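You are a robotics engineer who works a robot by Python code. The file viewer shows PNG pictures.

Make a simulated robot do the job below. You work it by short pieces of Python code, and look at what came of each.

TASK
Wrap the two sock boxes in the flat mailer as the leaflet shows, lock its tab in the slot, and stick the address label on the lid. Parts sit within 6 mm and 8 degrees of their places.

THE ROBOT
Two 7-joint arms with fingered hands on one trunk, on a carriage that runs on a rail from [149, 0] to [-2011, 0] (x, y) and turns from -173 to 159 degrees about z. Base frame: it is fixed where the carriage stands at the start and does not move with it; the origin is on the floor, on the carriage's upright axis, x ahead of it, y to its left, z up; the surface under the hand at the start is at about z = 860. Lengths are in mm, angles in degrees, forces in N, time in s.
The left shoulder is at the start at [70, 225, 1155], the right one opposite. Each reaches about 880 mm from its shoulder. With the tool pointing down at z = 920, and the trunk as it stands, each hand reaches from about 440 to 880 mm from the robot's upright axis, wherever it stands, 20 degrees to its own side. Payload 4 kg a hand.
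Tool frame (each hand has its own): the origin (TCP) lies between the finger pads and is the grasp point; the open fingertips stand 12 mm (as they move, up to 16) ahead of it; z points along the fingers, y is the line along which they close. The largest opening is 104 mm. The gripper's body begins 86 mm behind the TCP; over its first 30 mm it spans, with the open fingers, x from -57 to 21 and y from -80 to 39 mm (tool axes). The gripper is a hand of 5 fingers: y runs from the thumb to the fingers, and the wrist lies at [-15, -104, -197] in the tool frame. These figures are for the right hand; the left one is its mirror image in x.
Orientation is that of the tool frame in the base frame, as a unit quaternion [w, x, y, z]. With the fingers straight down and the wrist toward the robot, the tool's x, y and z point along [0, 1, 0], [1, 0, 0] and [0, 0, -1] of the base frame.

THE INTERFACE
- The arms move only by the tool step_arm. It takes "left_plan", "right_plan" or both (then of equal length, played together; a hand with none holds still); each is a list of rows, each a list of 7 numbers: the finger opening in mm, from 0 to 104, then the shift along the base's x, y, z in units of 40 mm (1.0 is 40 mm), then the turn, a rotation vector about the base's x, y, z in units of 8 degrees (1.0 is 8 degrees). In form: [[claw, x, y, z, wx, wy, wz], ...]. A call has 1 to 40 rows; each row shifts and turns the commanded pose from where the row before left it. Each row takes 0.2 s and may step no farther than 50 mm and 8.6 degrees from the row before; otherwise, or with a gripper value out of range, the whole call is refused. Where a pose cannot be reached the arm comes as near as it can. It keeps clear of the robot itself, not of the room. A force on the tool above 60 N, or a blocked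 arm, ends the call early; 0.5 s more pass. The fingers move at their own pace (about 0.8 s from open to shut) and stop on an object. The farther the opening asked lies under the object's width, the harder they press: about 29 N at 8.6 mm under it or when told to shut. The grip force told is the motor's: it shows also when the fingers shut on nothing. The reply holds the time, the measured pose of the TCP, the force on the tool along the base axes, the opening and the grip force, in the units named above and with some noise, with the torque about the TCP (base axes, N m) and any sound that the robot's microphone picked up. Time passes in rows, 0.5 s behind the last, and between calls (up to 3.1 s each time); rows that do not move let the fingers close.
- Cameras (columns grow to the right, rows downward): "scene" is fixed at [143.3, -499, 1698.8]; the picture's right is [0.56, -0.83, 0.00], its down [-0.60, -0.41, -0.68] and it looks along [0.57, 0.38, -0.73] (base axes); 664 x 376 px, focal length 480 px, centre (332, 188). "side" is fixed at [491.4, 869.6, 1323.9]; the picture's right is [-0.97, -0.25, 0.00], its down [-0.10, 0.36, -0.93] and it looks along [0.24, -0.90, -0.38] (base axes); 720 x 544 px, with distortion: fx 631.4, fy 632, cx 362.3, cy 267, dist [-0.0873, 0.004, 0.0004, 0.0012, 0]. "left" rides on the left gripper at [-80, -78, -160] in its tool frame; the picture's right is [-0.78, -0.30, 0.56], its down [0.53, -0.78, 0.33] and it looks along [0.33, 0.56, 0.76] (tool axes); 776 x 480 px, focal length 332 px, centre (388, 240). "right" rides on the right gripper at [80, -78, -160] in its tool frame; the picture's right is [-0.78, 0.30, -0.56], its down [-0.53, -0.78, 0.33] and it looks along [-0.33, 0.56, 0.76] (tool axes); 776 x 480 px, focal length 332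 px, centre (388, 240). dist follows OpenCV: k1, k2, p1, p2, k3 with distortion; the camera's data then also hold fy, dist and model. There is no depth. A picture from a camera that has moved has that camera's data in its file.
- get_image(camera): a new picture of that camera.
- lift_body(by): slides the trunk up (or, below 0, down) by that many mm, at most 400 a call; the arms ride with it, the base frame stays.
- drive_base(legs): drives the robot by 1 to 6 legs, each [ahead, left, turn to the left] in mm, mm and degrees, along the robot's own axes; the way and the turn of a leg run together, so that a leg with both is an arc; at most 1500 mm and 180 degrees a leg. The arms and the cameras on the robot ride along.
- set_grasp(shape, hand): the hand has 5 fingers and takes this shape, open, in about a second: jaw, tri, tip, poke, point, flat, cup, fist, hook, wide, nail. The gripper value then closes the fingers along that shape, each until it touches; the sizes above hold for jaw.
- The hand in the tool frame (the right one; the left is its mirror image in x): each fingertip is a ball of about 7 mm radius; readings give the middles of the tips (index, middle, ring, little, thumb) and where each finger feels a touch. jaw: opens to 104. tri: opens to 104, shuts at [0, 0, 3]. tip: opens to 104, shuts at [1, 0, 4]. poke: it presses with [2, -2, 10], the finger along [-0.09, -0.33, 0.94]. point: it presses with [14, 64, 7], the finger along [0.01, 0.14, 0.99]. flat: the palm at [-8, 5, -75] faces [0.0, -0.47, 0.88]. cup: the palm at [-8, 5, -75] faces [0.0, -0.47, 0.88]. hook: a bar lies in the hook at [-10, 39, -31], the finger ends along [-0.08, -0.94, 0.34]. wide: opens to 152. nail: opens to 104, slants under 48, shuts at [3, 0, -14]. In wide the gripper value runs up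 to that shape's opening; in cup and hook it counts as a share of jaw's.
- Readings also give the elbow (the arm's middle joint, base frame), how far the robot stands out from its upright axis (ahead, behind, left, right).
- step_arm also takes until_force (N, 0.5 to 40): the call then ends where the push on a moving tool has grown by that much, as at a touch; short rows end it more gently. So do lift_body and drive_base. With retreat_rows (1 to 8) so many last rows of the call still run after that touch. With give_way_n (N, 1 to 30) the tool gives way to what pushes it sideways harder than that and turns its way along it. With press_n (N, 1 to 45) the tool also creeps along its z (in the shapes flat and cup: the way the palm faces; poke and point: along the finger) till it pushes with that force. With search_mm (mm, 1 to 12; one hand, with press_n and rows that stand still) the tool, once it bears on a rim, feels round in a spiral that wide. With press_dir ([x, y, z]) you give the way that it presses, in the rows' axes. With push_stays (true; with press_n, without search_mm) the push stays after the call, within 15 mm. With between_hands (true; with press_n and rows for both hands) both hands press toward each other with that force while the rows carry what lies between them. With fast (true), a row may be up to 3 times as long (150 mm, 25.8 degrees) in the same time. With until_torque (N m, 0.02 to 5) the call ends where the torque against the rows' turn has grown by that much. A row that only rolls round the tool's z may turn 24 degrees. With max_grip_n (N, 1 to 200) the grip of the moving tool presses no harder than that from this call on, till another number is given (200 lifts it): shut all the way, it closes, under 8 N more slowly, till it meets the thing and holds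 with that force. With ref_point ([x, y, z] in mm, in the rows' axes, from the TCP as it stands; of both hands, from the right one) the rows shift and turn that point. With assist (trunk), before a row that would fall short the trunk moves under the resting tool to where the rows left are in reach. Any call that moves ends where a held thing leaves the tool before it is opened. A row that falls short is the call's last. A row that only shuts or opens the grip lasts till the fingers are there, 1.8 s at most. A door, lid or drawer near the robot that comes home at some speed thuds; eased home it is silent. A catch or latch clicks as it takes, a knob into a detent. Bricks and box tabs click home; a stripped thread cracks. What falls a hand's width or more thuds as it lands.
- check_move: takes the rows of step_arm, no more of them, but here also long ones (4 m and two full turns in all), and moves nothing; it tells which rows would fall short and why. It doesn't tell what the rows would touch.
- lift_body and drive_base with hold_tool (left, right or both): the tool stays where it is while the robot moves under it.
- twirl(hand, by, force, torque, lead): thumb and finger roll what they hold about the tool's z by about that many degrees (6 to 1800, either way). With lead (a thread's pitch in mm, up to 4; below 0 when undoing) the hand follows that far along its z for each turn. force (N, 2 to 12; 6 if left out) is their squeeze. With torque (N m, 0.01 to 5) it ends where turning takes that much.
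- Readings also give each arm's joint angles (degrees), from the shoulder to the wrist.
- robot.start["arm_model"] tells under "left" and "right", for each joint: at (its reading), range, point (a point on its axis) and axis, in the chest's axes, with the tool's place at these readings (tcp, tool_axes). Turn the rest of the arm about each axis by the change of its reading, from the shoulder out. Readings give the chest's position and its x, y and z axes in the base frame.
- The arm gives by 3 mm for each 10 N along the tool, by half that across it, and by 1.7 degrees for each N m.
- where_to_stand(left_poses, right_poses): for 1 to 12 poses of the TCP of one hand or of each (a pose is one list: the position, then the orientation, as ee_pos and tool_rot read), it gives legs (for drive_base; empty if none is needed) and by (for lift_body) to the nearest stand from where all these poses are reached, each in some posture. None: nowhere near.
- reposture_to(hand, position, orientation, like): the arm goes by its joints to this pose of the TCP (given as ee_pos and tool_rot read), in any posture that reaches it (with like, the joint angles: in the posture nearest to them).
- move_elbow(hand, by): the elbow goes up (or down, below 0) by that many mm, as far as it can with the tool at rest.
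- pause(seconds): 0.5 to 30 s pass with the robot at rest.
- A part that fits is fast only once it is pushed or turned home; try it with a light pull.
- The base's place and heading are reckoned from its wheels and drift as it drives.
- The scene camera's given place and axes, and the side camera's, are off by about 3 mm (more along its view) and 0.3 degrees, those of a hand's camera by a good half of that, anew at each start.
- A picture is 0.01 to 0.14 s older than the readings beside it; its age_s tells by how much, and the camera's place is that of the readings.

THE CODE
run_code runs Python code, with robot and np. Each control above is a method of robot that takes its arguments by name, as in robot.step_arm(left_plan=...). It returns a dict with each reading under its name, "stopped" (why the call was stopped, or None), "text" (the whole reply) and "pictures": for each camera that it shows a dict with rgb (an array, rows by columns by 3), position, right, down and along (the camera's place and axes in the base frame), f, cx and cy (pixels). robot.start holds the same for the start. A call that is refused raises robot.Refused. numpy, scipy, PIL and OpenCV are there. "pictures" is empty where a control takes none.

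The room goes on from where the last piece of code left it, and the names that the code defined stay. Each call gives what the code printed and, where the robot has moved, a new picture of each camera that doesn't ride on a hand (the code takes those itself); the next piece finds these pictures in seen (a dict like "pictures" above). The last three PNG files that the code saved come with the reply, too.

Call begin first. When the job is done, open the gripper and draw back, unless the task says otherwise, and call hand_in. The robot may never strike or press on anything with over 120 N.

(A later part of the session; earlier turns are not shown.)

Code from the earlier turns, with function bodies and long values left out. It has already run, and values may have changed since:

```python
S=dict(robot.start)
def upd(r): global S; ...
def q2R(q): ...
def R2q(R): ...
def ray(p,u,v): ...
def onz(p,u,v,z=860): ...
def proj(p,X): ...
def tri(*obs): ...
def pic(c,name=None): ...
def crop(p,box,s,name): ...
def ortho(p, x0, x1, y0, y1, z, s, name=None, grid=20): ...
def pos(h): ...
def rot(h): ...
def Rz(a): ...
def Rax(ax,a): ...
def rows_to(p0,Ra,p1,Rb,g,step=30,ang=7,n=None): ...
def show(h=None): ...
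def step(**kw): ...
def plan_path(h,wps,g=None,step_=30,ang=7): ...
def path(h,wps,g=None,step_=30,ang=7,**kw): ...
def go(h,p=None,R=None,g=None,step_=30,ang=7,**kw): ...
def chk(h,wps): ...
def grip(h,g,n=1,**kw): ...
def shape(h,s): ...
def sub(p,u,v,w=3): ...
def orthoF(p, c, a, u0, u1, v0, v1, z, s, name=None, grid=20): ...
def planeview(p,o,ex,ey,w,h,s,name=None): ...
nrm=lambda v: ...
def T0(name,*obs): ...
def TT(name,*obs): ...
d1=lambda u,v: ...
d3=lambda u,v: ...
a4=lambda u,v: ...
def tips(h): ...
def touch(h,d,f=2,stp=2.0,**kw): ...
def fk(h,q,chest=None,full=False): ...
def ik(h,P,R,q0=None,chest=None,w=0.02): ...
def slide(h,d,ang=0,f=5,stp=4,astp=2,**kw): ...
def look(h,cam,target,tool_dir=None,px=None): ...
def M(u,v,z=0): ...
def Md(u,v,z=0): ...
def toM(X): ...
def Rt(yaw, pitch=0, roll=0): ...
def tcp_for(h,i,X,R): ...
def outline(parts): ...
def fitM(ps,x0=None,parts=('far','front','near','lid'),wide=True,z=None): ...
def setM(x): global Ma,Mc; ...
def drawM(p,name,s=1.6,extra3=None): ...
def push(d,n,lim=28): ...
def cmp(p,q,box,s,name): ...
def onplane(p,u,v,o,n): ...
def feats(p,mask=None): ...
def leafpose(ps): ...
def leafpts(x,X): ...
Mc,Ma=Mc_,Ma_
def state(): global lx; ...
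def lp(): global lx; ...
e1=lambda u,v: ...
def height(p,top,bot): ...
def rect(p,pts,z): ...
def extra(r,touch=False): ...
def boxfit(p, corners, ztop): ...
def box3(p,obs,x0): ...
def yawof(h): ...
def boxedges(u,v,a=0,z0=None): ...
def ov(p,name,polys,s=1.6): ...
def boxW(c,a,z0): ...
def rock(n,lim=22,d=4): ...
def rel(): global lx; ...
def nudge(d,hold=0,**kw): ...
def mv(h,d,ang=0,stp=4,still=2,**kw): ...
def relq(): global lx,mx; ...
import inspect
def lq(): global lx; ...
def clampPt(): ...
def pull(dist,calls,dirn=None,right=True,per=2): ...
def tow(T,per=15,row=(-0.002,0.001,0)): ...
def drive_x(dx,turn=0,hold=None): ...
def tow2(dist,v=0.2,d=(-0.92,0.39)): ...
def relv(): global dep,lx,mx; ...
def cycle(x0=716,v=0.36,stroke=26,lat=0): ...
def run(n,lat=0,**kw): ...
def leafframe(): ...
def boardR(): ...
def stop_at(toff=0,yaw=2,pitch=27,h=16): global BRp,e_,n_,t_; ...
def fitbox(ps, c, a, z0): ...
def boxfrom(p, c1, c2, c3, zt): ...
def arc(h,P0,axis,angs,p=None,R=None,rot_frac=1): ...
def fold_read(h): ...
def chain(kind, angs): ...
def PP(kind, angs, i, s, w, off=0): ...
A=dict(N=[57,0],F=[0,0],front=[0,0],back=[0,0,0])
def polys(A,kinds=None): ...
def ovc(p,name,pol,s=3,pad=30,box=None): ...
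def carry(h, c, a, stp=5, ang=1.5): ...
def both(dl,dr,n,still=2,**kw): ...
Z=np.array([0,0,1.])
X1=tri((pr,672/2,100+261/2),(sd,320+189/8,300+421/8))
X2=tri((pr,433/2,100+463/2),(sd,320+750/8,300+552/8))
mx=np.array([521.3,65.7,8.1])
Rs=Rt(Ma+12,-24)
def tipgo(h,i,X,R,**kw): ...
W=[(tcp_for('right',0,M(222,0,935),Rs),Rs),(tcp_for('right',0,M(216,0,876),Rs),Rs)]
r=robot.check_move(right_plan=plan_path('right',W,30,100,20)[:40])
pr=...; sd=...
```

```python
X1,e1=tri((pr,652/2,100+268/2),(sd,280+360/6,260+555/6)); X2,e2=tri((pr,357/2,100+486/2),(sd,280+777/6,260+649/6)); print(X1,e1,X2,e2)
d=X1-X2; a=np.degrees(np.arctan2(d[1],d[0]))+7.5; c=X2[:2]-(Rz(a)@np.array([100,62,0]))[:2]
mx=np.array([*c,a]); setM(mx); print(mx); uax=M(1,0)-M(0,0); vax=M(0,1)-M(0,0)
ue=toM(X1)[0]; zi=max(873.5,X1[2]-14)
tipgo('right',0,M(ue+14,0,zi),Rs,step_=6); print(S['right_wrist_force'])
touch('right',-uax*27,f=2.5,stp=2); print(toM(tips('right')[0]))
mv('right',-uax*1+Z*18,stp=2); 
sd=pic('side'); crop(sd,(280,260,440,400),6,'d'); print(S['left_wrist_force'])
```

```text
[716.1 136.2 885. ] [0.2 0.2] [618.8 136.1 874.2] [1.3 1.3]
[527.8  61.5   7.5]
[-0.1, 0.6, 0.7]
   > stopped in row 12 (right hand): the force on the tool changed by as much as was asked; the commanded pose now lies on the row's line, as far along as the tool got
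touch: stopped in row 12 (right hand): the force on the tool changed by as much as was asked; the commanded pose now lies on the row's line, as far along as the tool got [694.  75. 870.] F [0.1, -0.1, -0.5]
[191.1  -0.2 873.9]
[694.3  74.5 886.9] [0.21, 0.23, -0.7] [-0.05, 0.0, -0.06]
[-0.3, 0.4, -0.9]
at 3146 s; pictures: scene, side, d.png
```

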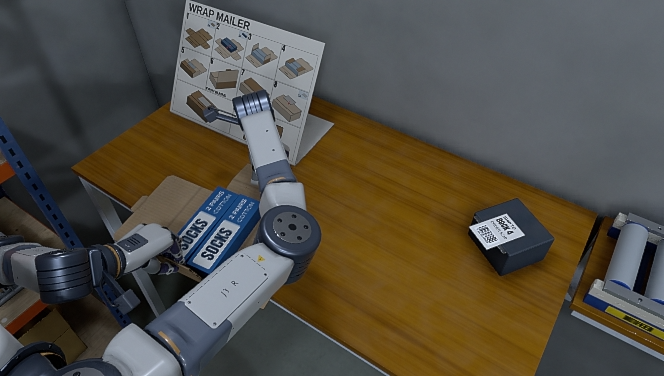

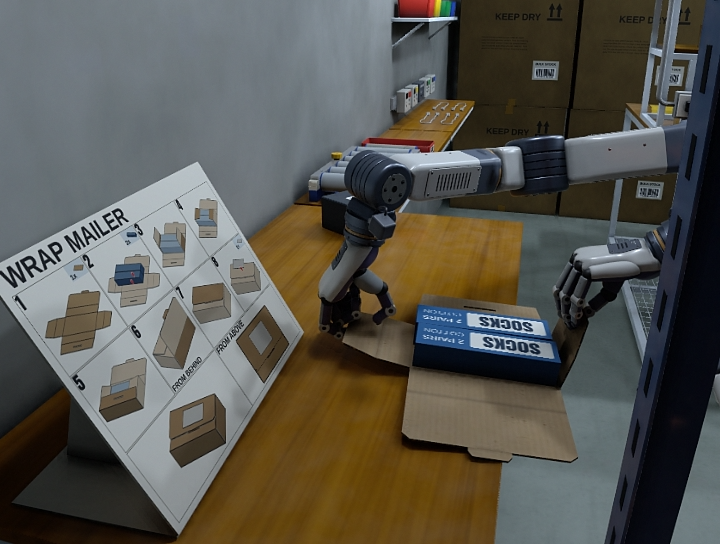

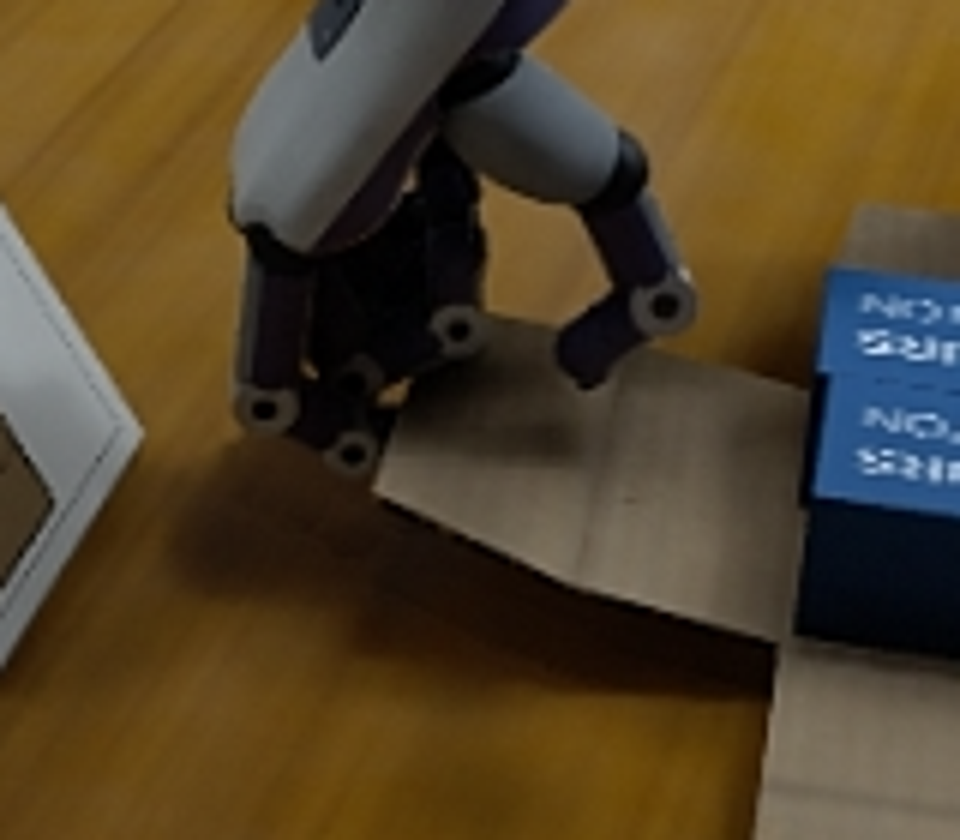

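```python
both(Z*5,Z*4-uax*1,5)
def hookpose(th,ph,pitch,s=39):
    R=Rt(Ma+12,pitch); return (tcp_for('right',0,PP('F',[th,ph],1,s,0,off=-8.3),R),R)
for th,ph,pt in [(26,8,-18),(36,10,-13),(48,12,-8),(60,12,-3)]:
    path('right',[hookpose(th,ph,pt)],step_=4,ang=2); print(th,S['right_wrist_force'],S['left_wrist_force'])
sd=pic('side'); A['F']=[60,12]; A['N']=[75,-10]; ovc(sd,'d',polys(A),s=3,box=(300,220,620,480))
```

```text
26 [0.4, 0.2, 0.1] [-0.7, 0.6, -1.5]
36 [1.1, -0.1, 0.0] [-1.2, -0.4, -2.6]
48 [1.5, -0.7, -1.1] [-0.4, 0.3, -2.4]
60 [2.4, 0.4, 1.4] [-0.1, -0.2, 2.4]
at 3154 s; pictures: scene, side, d.png
```

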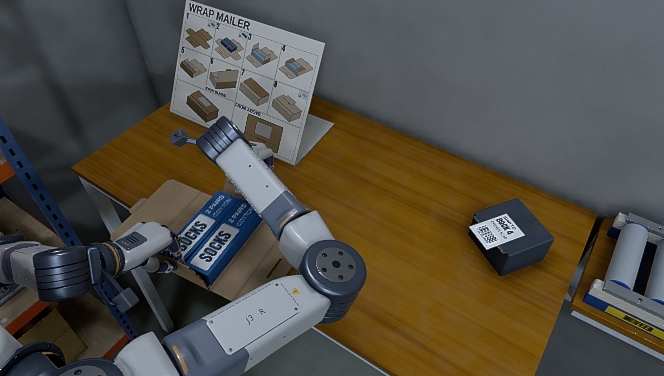

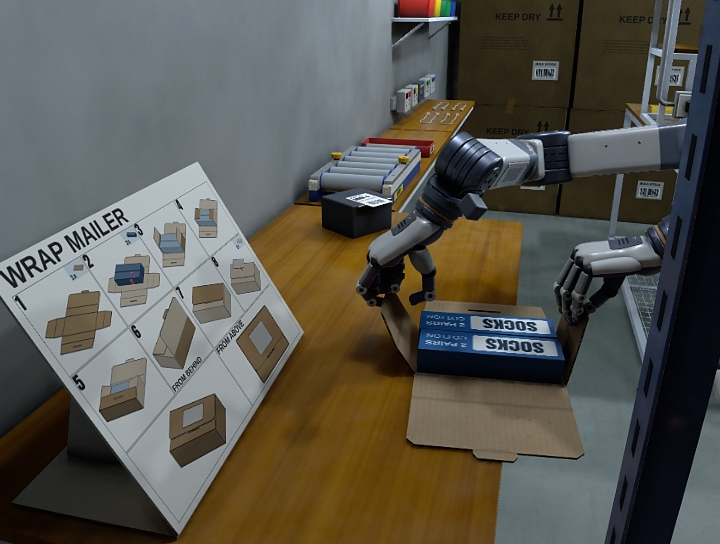

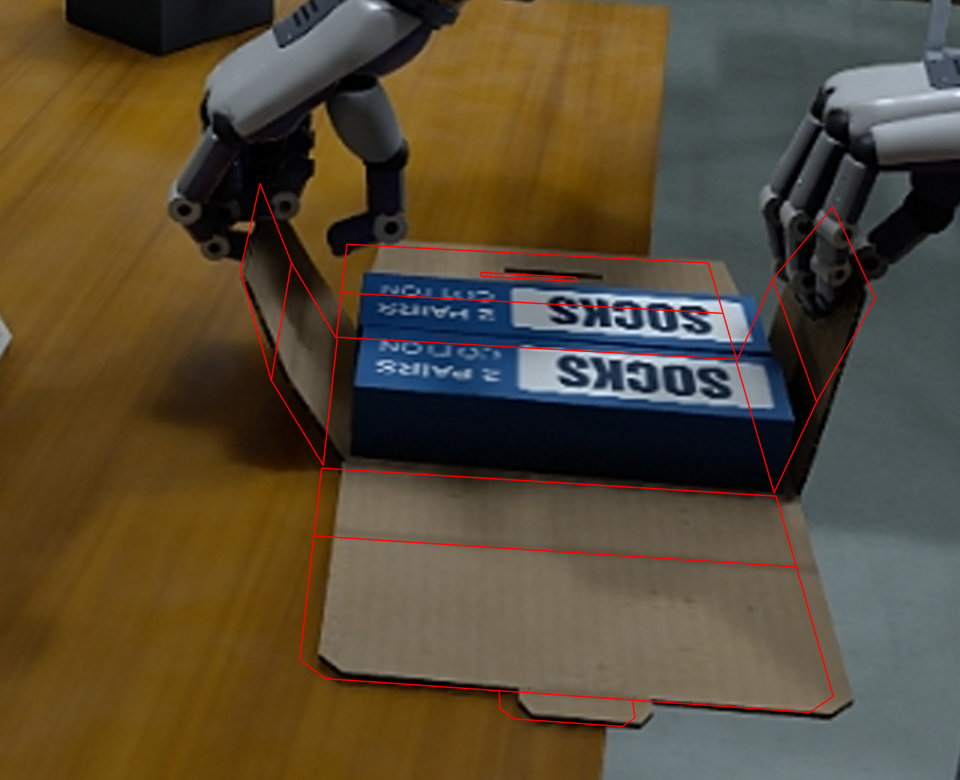

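```python
def refit(parts=('front','lid'),x0=None,wide=False):
    global mx,uax,vax
    sc=pic('scene'); sd=pic('side'); mx=fitM([sc,sd],x0=mx if x0 is None else x0,parts=parts,wide=wide); setM(mx); uax=M(1,0)-M(0,0); vax=M(0,1)-M(0,0); print('mailer',mx); return sd
refit(x0=[518,60,8.])
both(uax*12,Z*7,8); print(S['right_mean force'],S['left_mean force']); refit()
both(uax*12,Z*4,8); print(S['right_mean force'],S['left_mean force']); refit()
print(toM(tips('right')[0]),toM(pos('left')))
sd=pic('side'); A['F']=[75,12]; A['N']=[88,-5]; ovc(sd,'d',polys(A),s=3,box=(300,220,620,480))
```

```text
mailer [519.4  59.5   7. ]
[0.79, -0.51, -0.5] [-1.42, -0.15, 0.1]
mailer [525.9  59.7   7. ]
[0.94, 0.0, -0.17] [-1.99, 0.16, 1.04]
mailer [535.6  60.6   7.1]
[137.9   2.4 949.4] [-105.1   -5.2  937.3]
at 3158 s; pictures: scene, side, d.png
```

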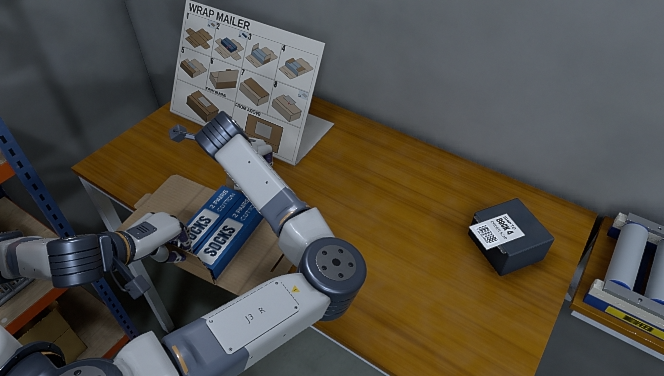

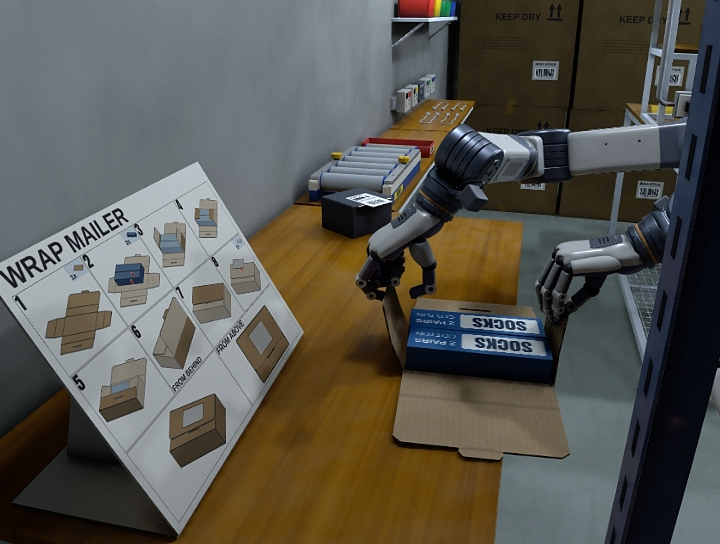

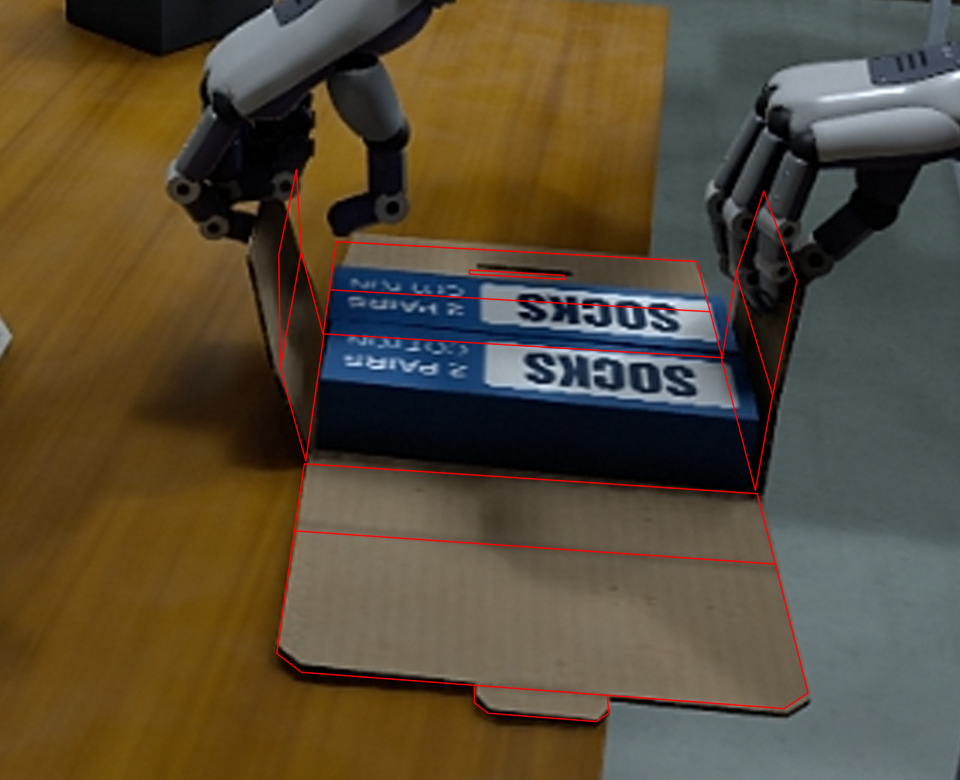

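```python
both(uax*6,-uax*4,5); refit()
def hookpose(th,ph,pitch,s=39,dy=12):
    R=Rt(Ma+dy,pitch); return (tcp_for('right',0,PP('F',[th,ph],1,s,0,off=-8.3),R),R)
for th,ph,pt,dy in [(78,13,-2,20),(88,14,0,28),(94,18,0,35)]:
    path('right',[hookpose(th,ph,pt,41,dy)],step_=4,ang=2); print(th,S['right_wrist_force'],S['left_wrist_force'])
refit(); print(toM(tips('right')[0]),toM(pos('left')))
sd=pic('side'); A['F']=[92,15]; A['N']=[91,0]; ovc(sd,'d',polys(A),s=3,box=(300,220,620,480)); pic('right','r')
```

```text
mailer [535.8  61.1   7.1]
78 [0.1, -0.3, 0.9] [-1.9, -0.4, 3.0]
88 [0.6, 1.0, 1.2] [-2.3, 0.6, 2.5]
94 [3.0, 0.0, 1.3] [-3.2, 0.8, 3.7]
mailer [536.   60.1   6.6]
[ 90.3   2.1 951.5] [-99.9  -6.8 938.4]
at 3165 s; pictures: scene, side, d.png, r.png
```

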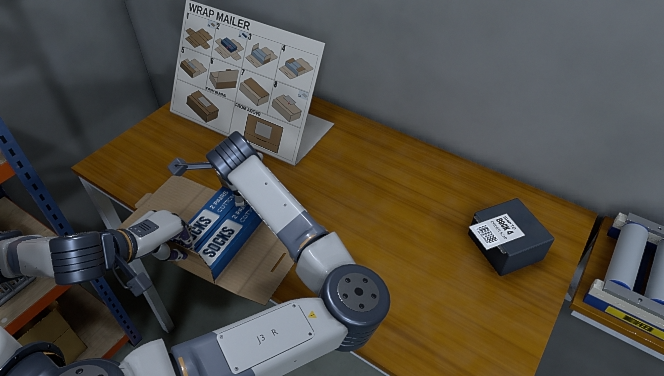

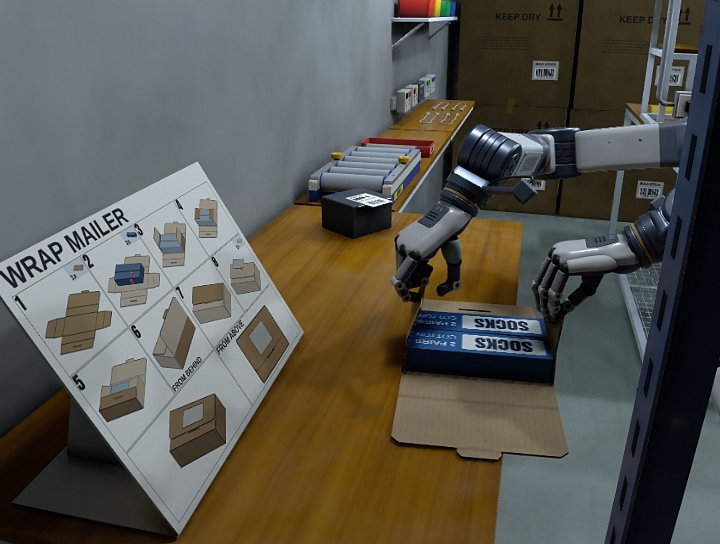

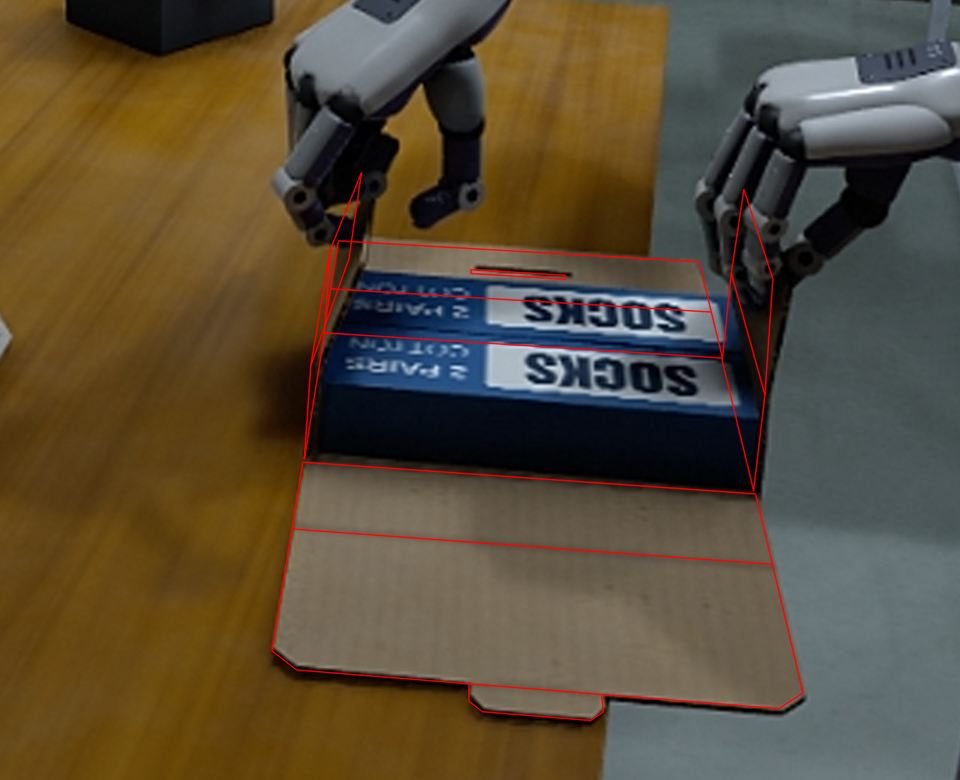

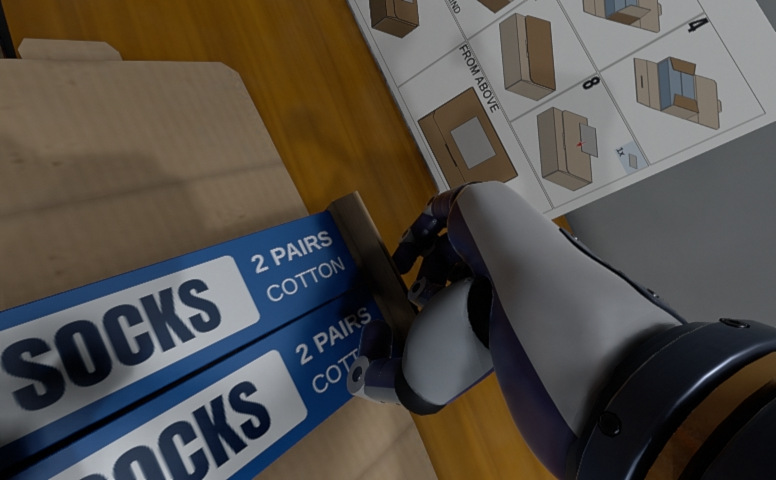

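```python
for th,ph,pt,dy in [(94,35,-3,42),(94,52,-6,48),(94,70,-8,54),(94,88,-8,56)]:
    r=path('right',[hookpose(th,ph,pt,38,dy)],step_=4,ang=2); print(ph,S['right_wrist_force'],S['left_wrist_force'],toM(tips('right')[0]))
refit()
sd=pic('side'); A['F']=[92,88]; ovc(sd,'d',polys(A),s=3,box=(300,220,620,480)); pic('right','r')
```

```text
35 [3.0, 0.3, 0.6] [-5.0, -0.4, 5.2] [ 79.7  -0.5 947.1]
52 [2.3, 0.4, 1.1] [-3.8, -0.5, 4.7] [ 69.7   2.6 939.7]
70 [0.5, 1.2, 2.9] [-3.2, -0.8, 4.6] [ 63.4  -1.  931. ]
88 [0.9, -0.1, 2.4] [-3.2, 0.0, 4.3] [ 60.3  -1.4 917.5]
mailer [536.4  60.4   6.6]
at 3170 s; pictures: scene, side, d.png, r.png
```

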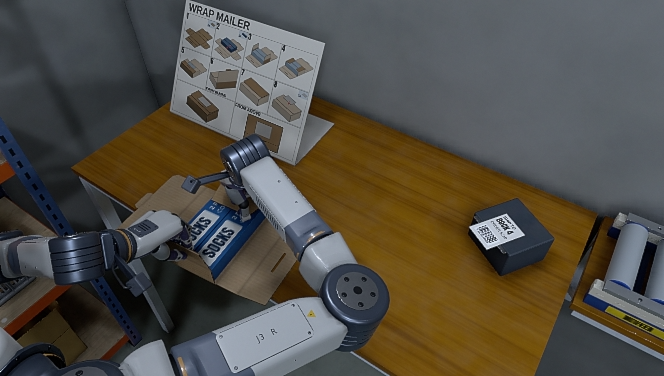

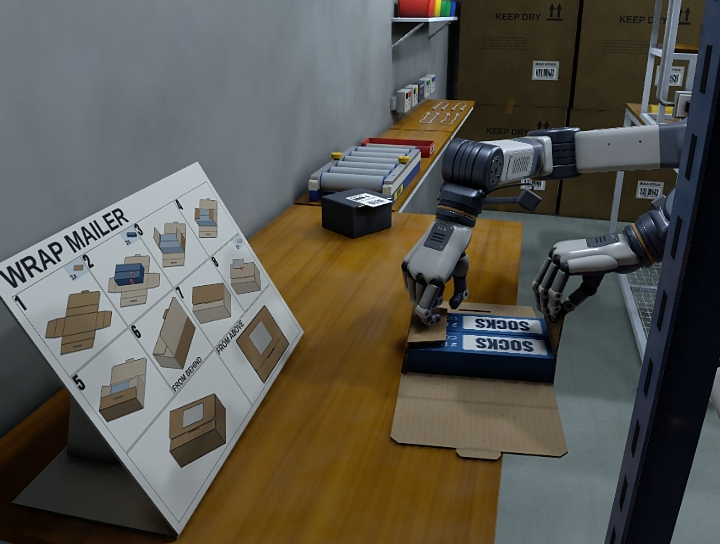

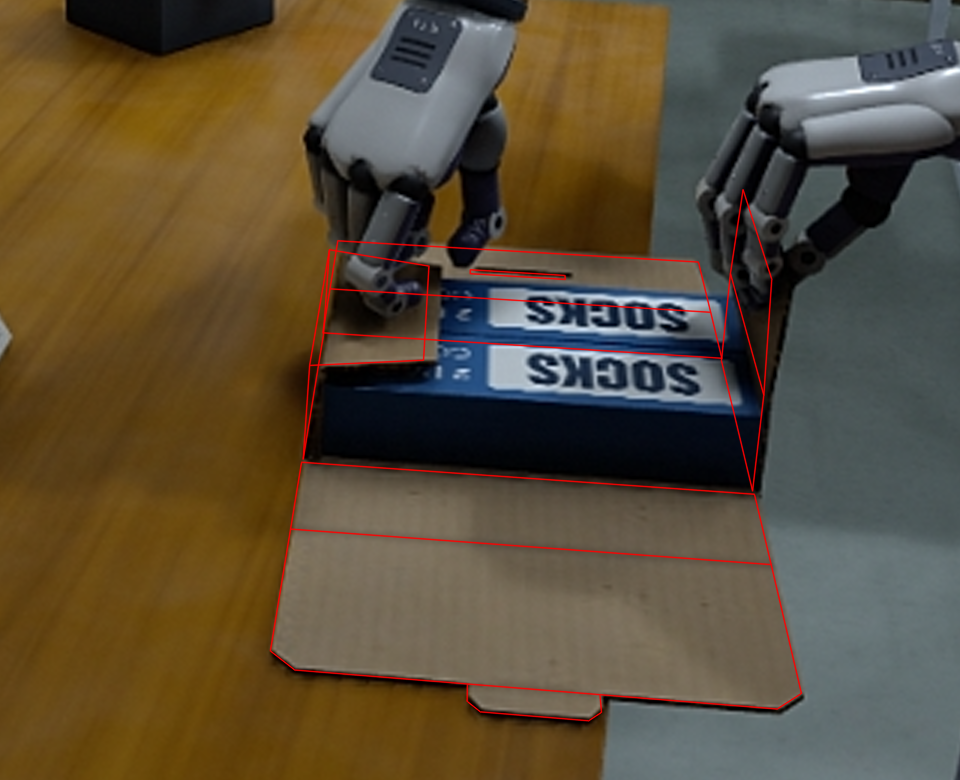

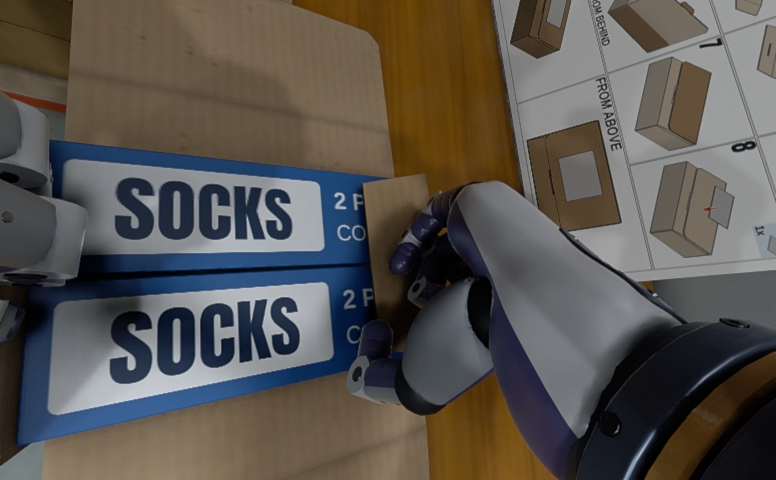

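```python
go('right',pos('right')+Z*30-uax*12,step_=5); go('right',pos('right')+Z*45-vax*20,step_=10)
mv('left',-uax*12,stp=3,still=0)
grip('left',70,4); go('left',pos('left')-uax*35+Z*50,step_=10)
shape('right','jaw')
sd=refit(); A['F']=[66,58]; A['N']=[62,0]; ovc(sd,'d',polys(A),s=3,box=(300,220,620,480)); pr=pic('right'); ov(pr,'r',polys(A),s=1.4); show()
```

```text
[424.4  42.4 937.1] [-2.38, -0.05, 2.92] [0.0, 0.02, -0.01]
mailer [536.6  61.    6.7]
left pos [391.3  38.2 985.8] F [0.5, 0.0, 0.4] T [0.05, 0.03, 0.0] gap 68.3 gf 0.0 J [62.5, 3.0, -75.9, 131.9, 14.2, -114.2, 73.0]
right pos [578.6  21.5 981.9] F [0.7, 0.3, -0.5] T [-0.02, -0.02, 0.02] gap 97.9 gf 0.1 J [77.5, 49.3, -66.7, 103.2, 80.8, -76.8, 8.9]
at 3179 s; pictures: scene, side, d.png, r.png
```

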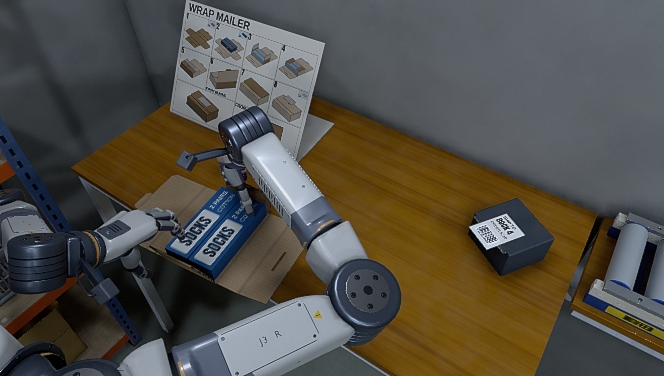

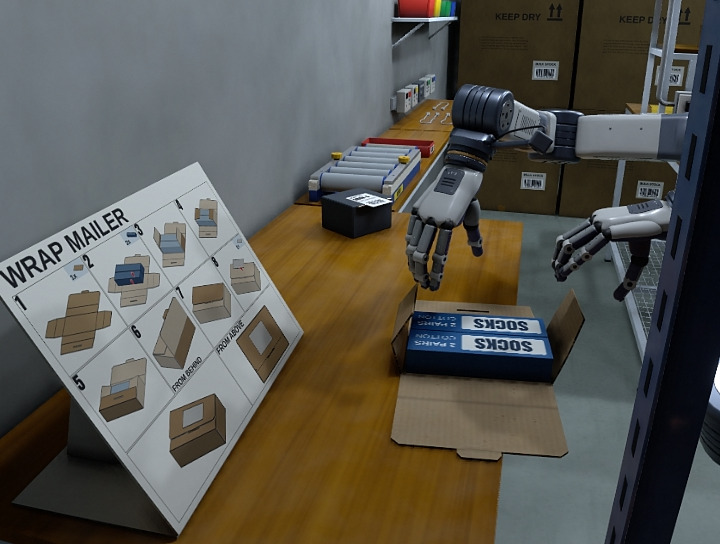

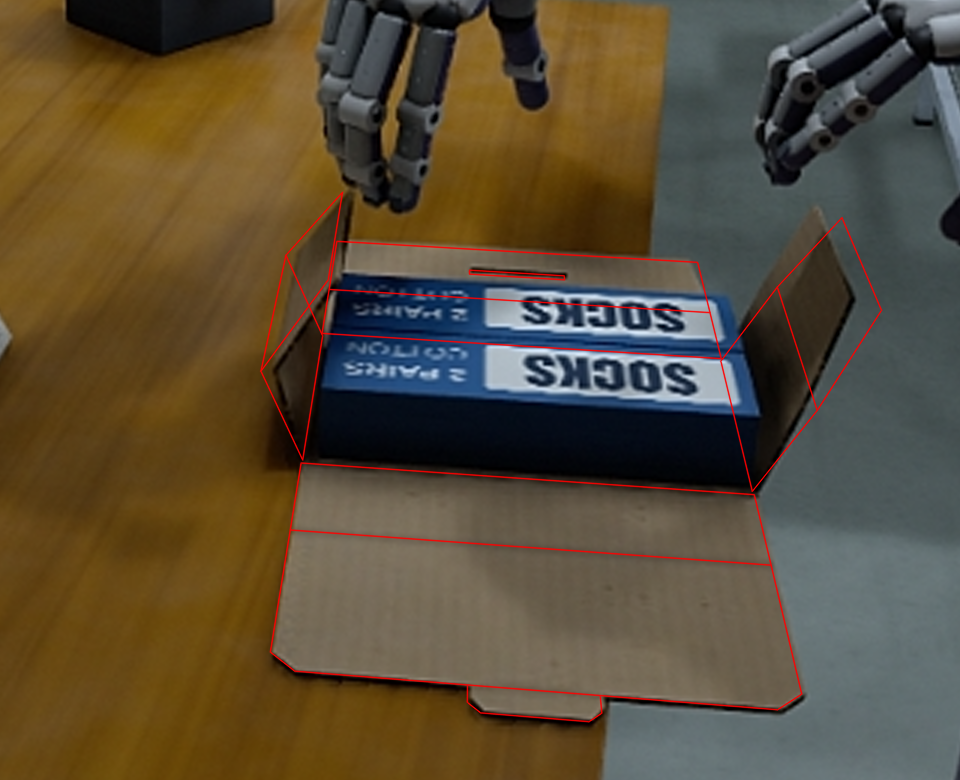

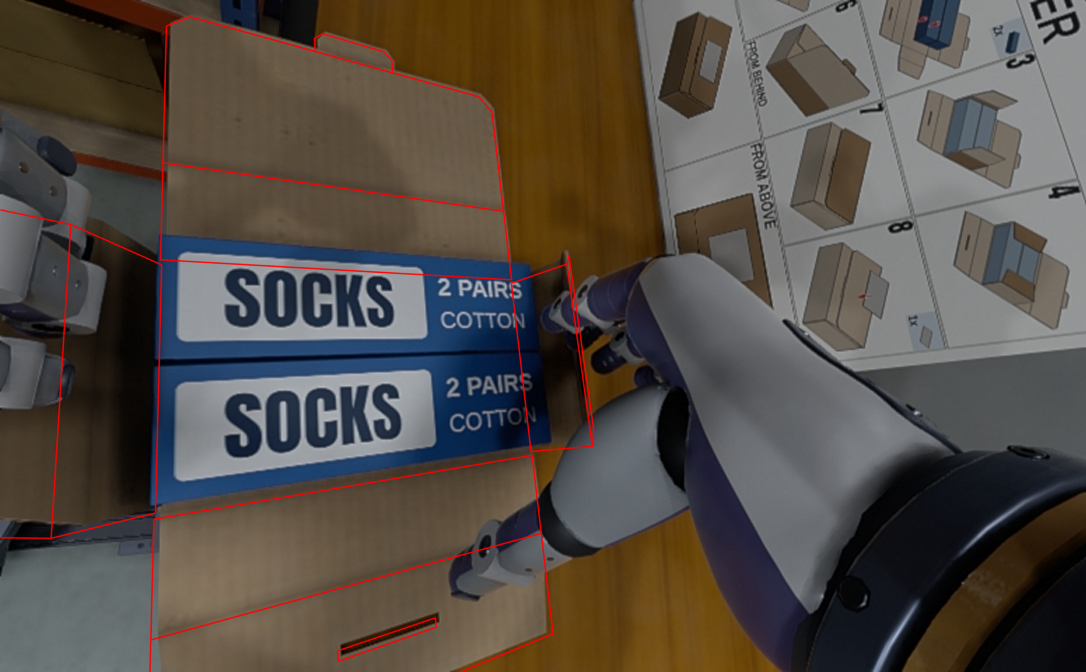

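```python
drive_x(-90,hold='both')
A['F']=[71,54]; A['N']=[70,0]
Rh=Rt(Ma+80)
path('right',[(M(20,-12,975),Rh)],g=44); go('right',M(15,0,920),Rh,step_=10)
touch('right',[0,0,-14],f=2,stp=1); mv('right',[0,0,-5],still=3)
Rl=Rt(Ma-12,22); tipl=np.array([8,7,4.])
def lpose(th,ph,s,pitch,off=-8.5,w=0,yaw=-12):
    R=Rt(Ma+yaw,pitch); return (PP('N',[th,ph],1,s,w,off=off)-R@tipl,R)
p0,R_=lpose(70,0,34,22,off=-32)
W=[(pos('left')-uax*35+Z*10,Rl),(p0+Z*45,Rl),(p0,Rl)]
W2=[lpose(80,8,36,22),lpose(92,15,36,20),lpose(93,40,36,16),lpose(93,65,36,12),lpose(93,90,36,10)]
r=robot.check_move(left_plan=plan_path('left',W+W2,0,100,20)[:40]); print(r['text'][:300])
if 'every row' in r['text']:
    grip('left',0,4); path('left',W,g=0,step_=15); print(S['left_elbow']); 
    sd=refit(); ovc(sd,'d',polys(A),s=3,box=(300,220,680,480)); pic('left','l')
```

```text
None [-94.2, 0.8, 20.2] [185.7, 343.5, 1014.5] [367.8, -300.9, 1113.4]
   > stopped in row 11 (right hand): the force on the tool changed by as much as was asked; the commanded pose now lies on the row's line, as far along as the tool got
touch: stopped in row 11 (right hand): the force on the tool changed by as much as was asked; the commanded pose now lies on the row's line, as far along as the tool got [551.5  62.2 912.9] F [0.9, 0.0, 1.6]
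[551.4  62.4 912.6] [0.17, -0.56, 7.92] [0.06, 0.05, -0.01]
every row is in reach
left fingertips at the last pose, as now bent (base frame): [[510.0, 35.0, 923.0], [511.0, 53.0, 923.0], [512.0, 69.0, 927.0], [513.0, 84.0, 940.0], [427.0, 50.0, 910.0]]
[158.2, 367.3, 981.9]
mailer [536.5  61.9   6.7]
at 3196 s; pictures: scene, side, d.png, l.png
```

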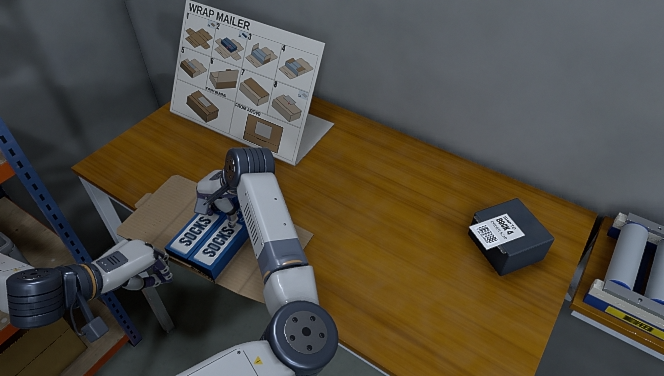

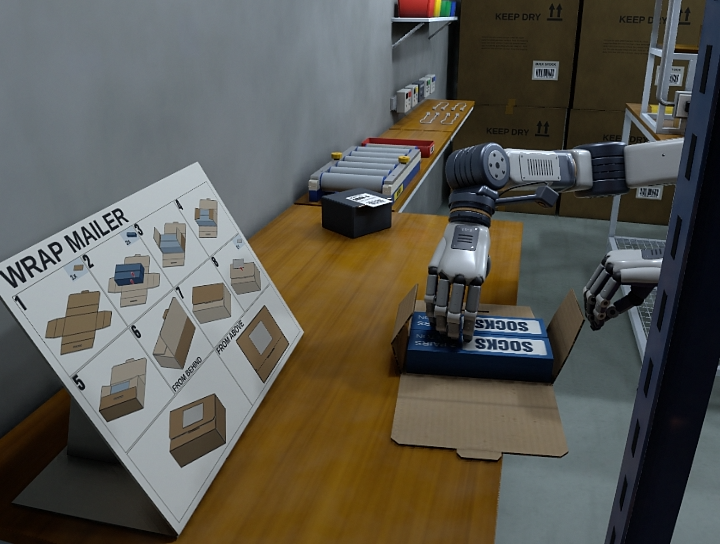

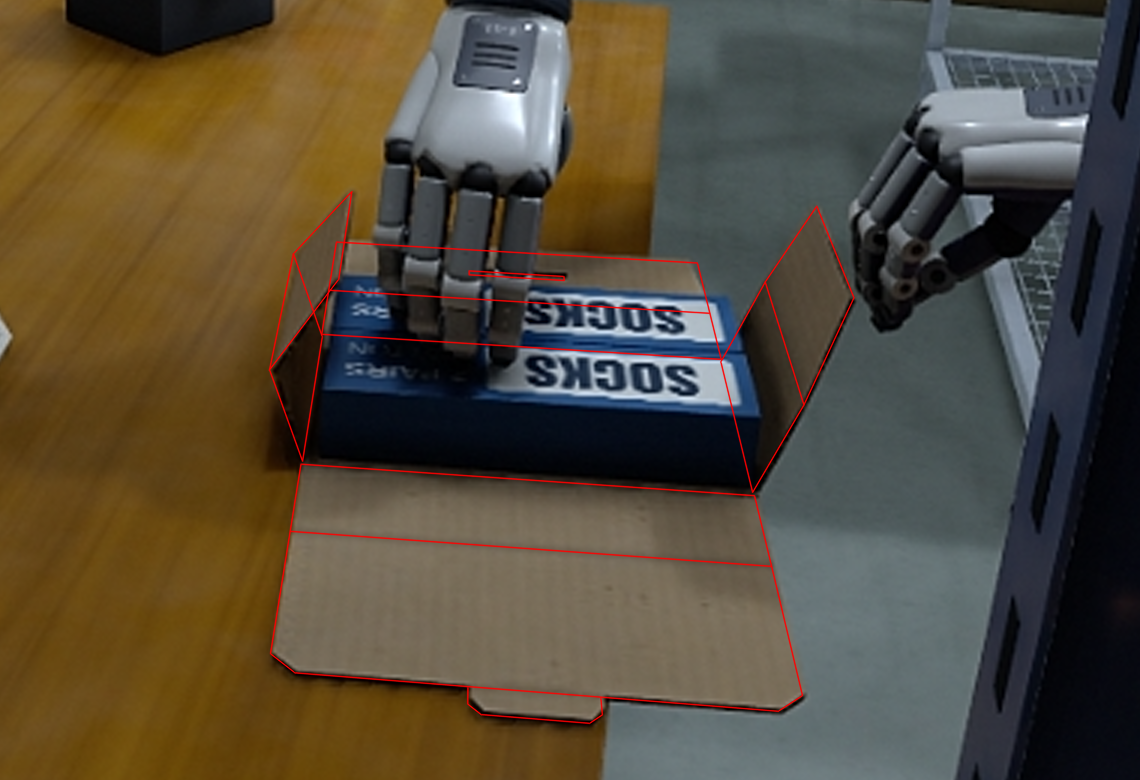

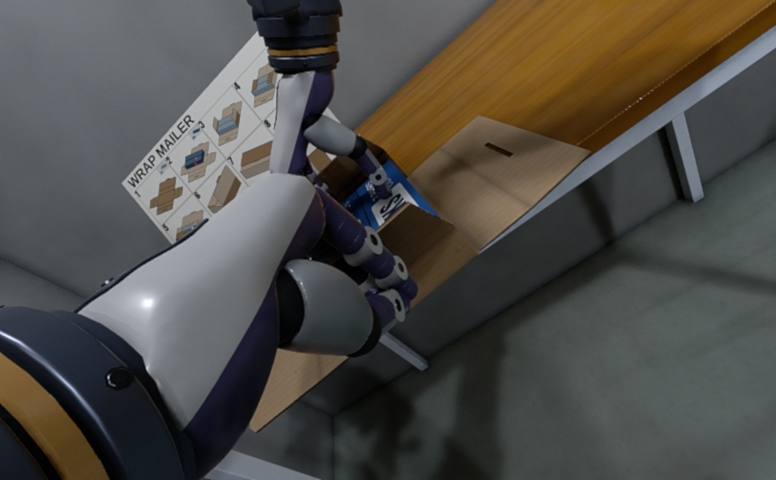

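```python
for a in [(80,8,36,22),(92,15,36,20),(93,40,36,16),(93,65,36,12),(93,90,36,10)]:
    r=path('left',[lpose(*a,w=8)],step_=5,ang=2); print(a[:2],S['left_wrist_force'],S['right_wrist_force'])
    if r['stopped']: break
sd=refit(); A['N']=[93,90]; ovc(sd,'d',polys(A),s=3,box=(300,220,680,480)); pic('right','r')
upd(robot.pause(seconds=20)); print(S['left_mean force']); upd(robot.pause(seconds=15)); print(S['left_mean force'])
```

```text
(80, 8) [-0.4, 0.6, 0.4] [0.4, 0.7, 8.3]
(92, 15) [-1.6, -0.1, -0.1] [0.1, -0.6, 7.3]
(93, 40) [-1.7, 0.6, 1.4] [1.6, 0.3, 7.0]
(93, 65) [-2.5, -1.6, 2.6] [1.1, 1.5, 7.5]
(93, 90) [-1.5, 0.3, 2.7] [1.6, 0.4, 7.4]
mailer [536.6  61.9   6.8]
[-0.26, -0.32, 1.83]
[-0.02, -0.12, 1.46]
at 3238 s; pictures: scene, side, d.png, r.png
```

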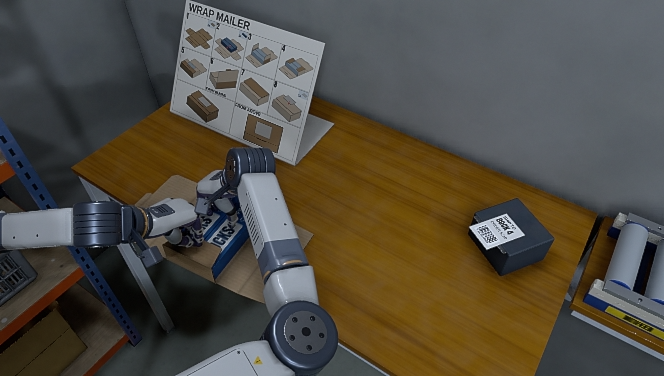

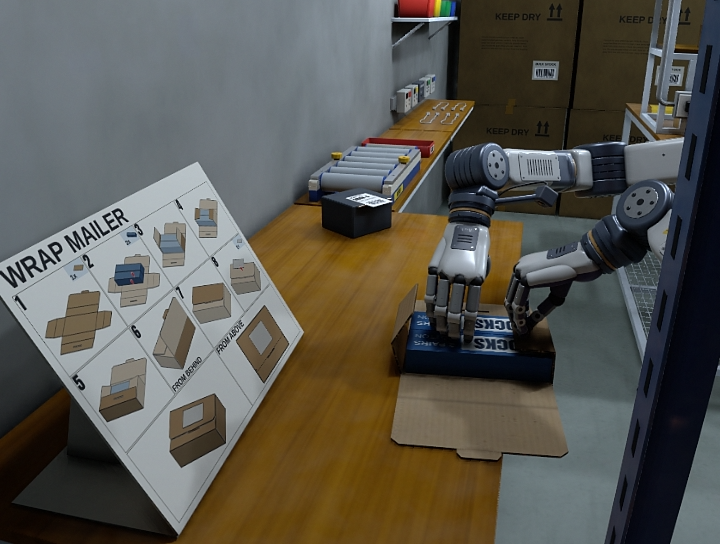

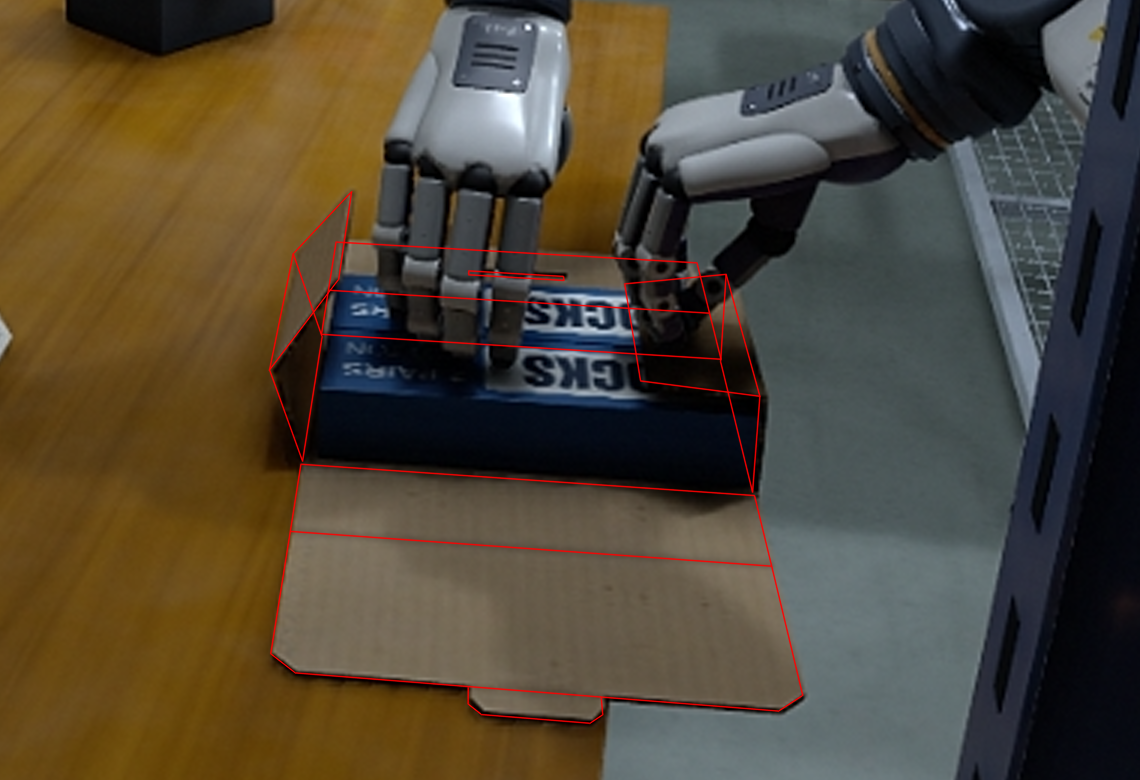

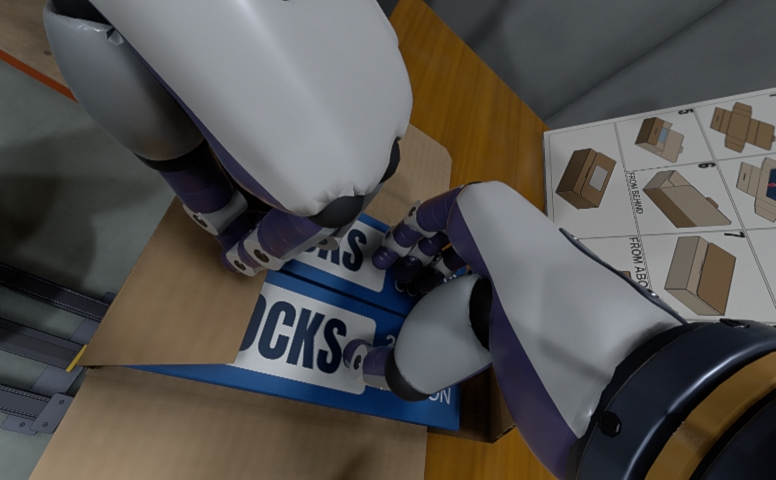

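```python
go('left',pos('left')+Z*30+uax*3,step_=5); go('left',pos('left')+Z*45-uax*25,step_=10)
go('right',pos('right')+Z*60,step_=12); go('right',M(10,-170,1000),Rt(Ma+60))
sd=refit(); A['N']=[72,66]; ovc(sd,'d',polys(A),s=3,box=(300,220,680,480)); pr=pic('right'); ov(pr,'r',polys(A),s=1.4)
```

```text
pos err [-0.5 -1.1 -4.7]
mailer [536.8  60.5   6.8]
at 3245 s; pictures: scene, side, d.png, r.png
```

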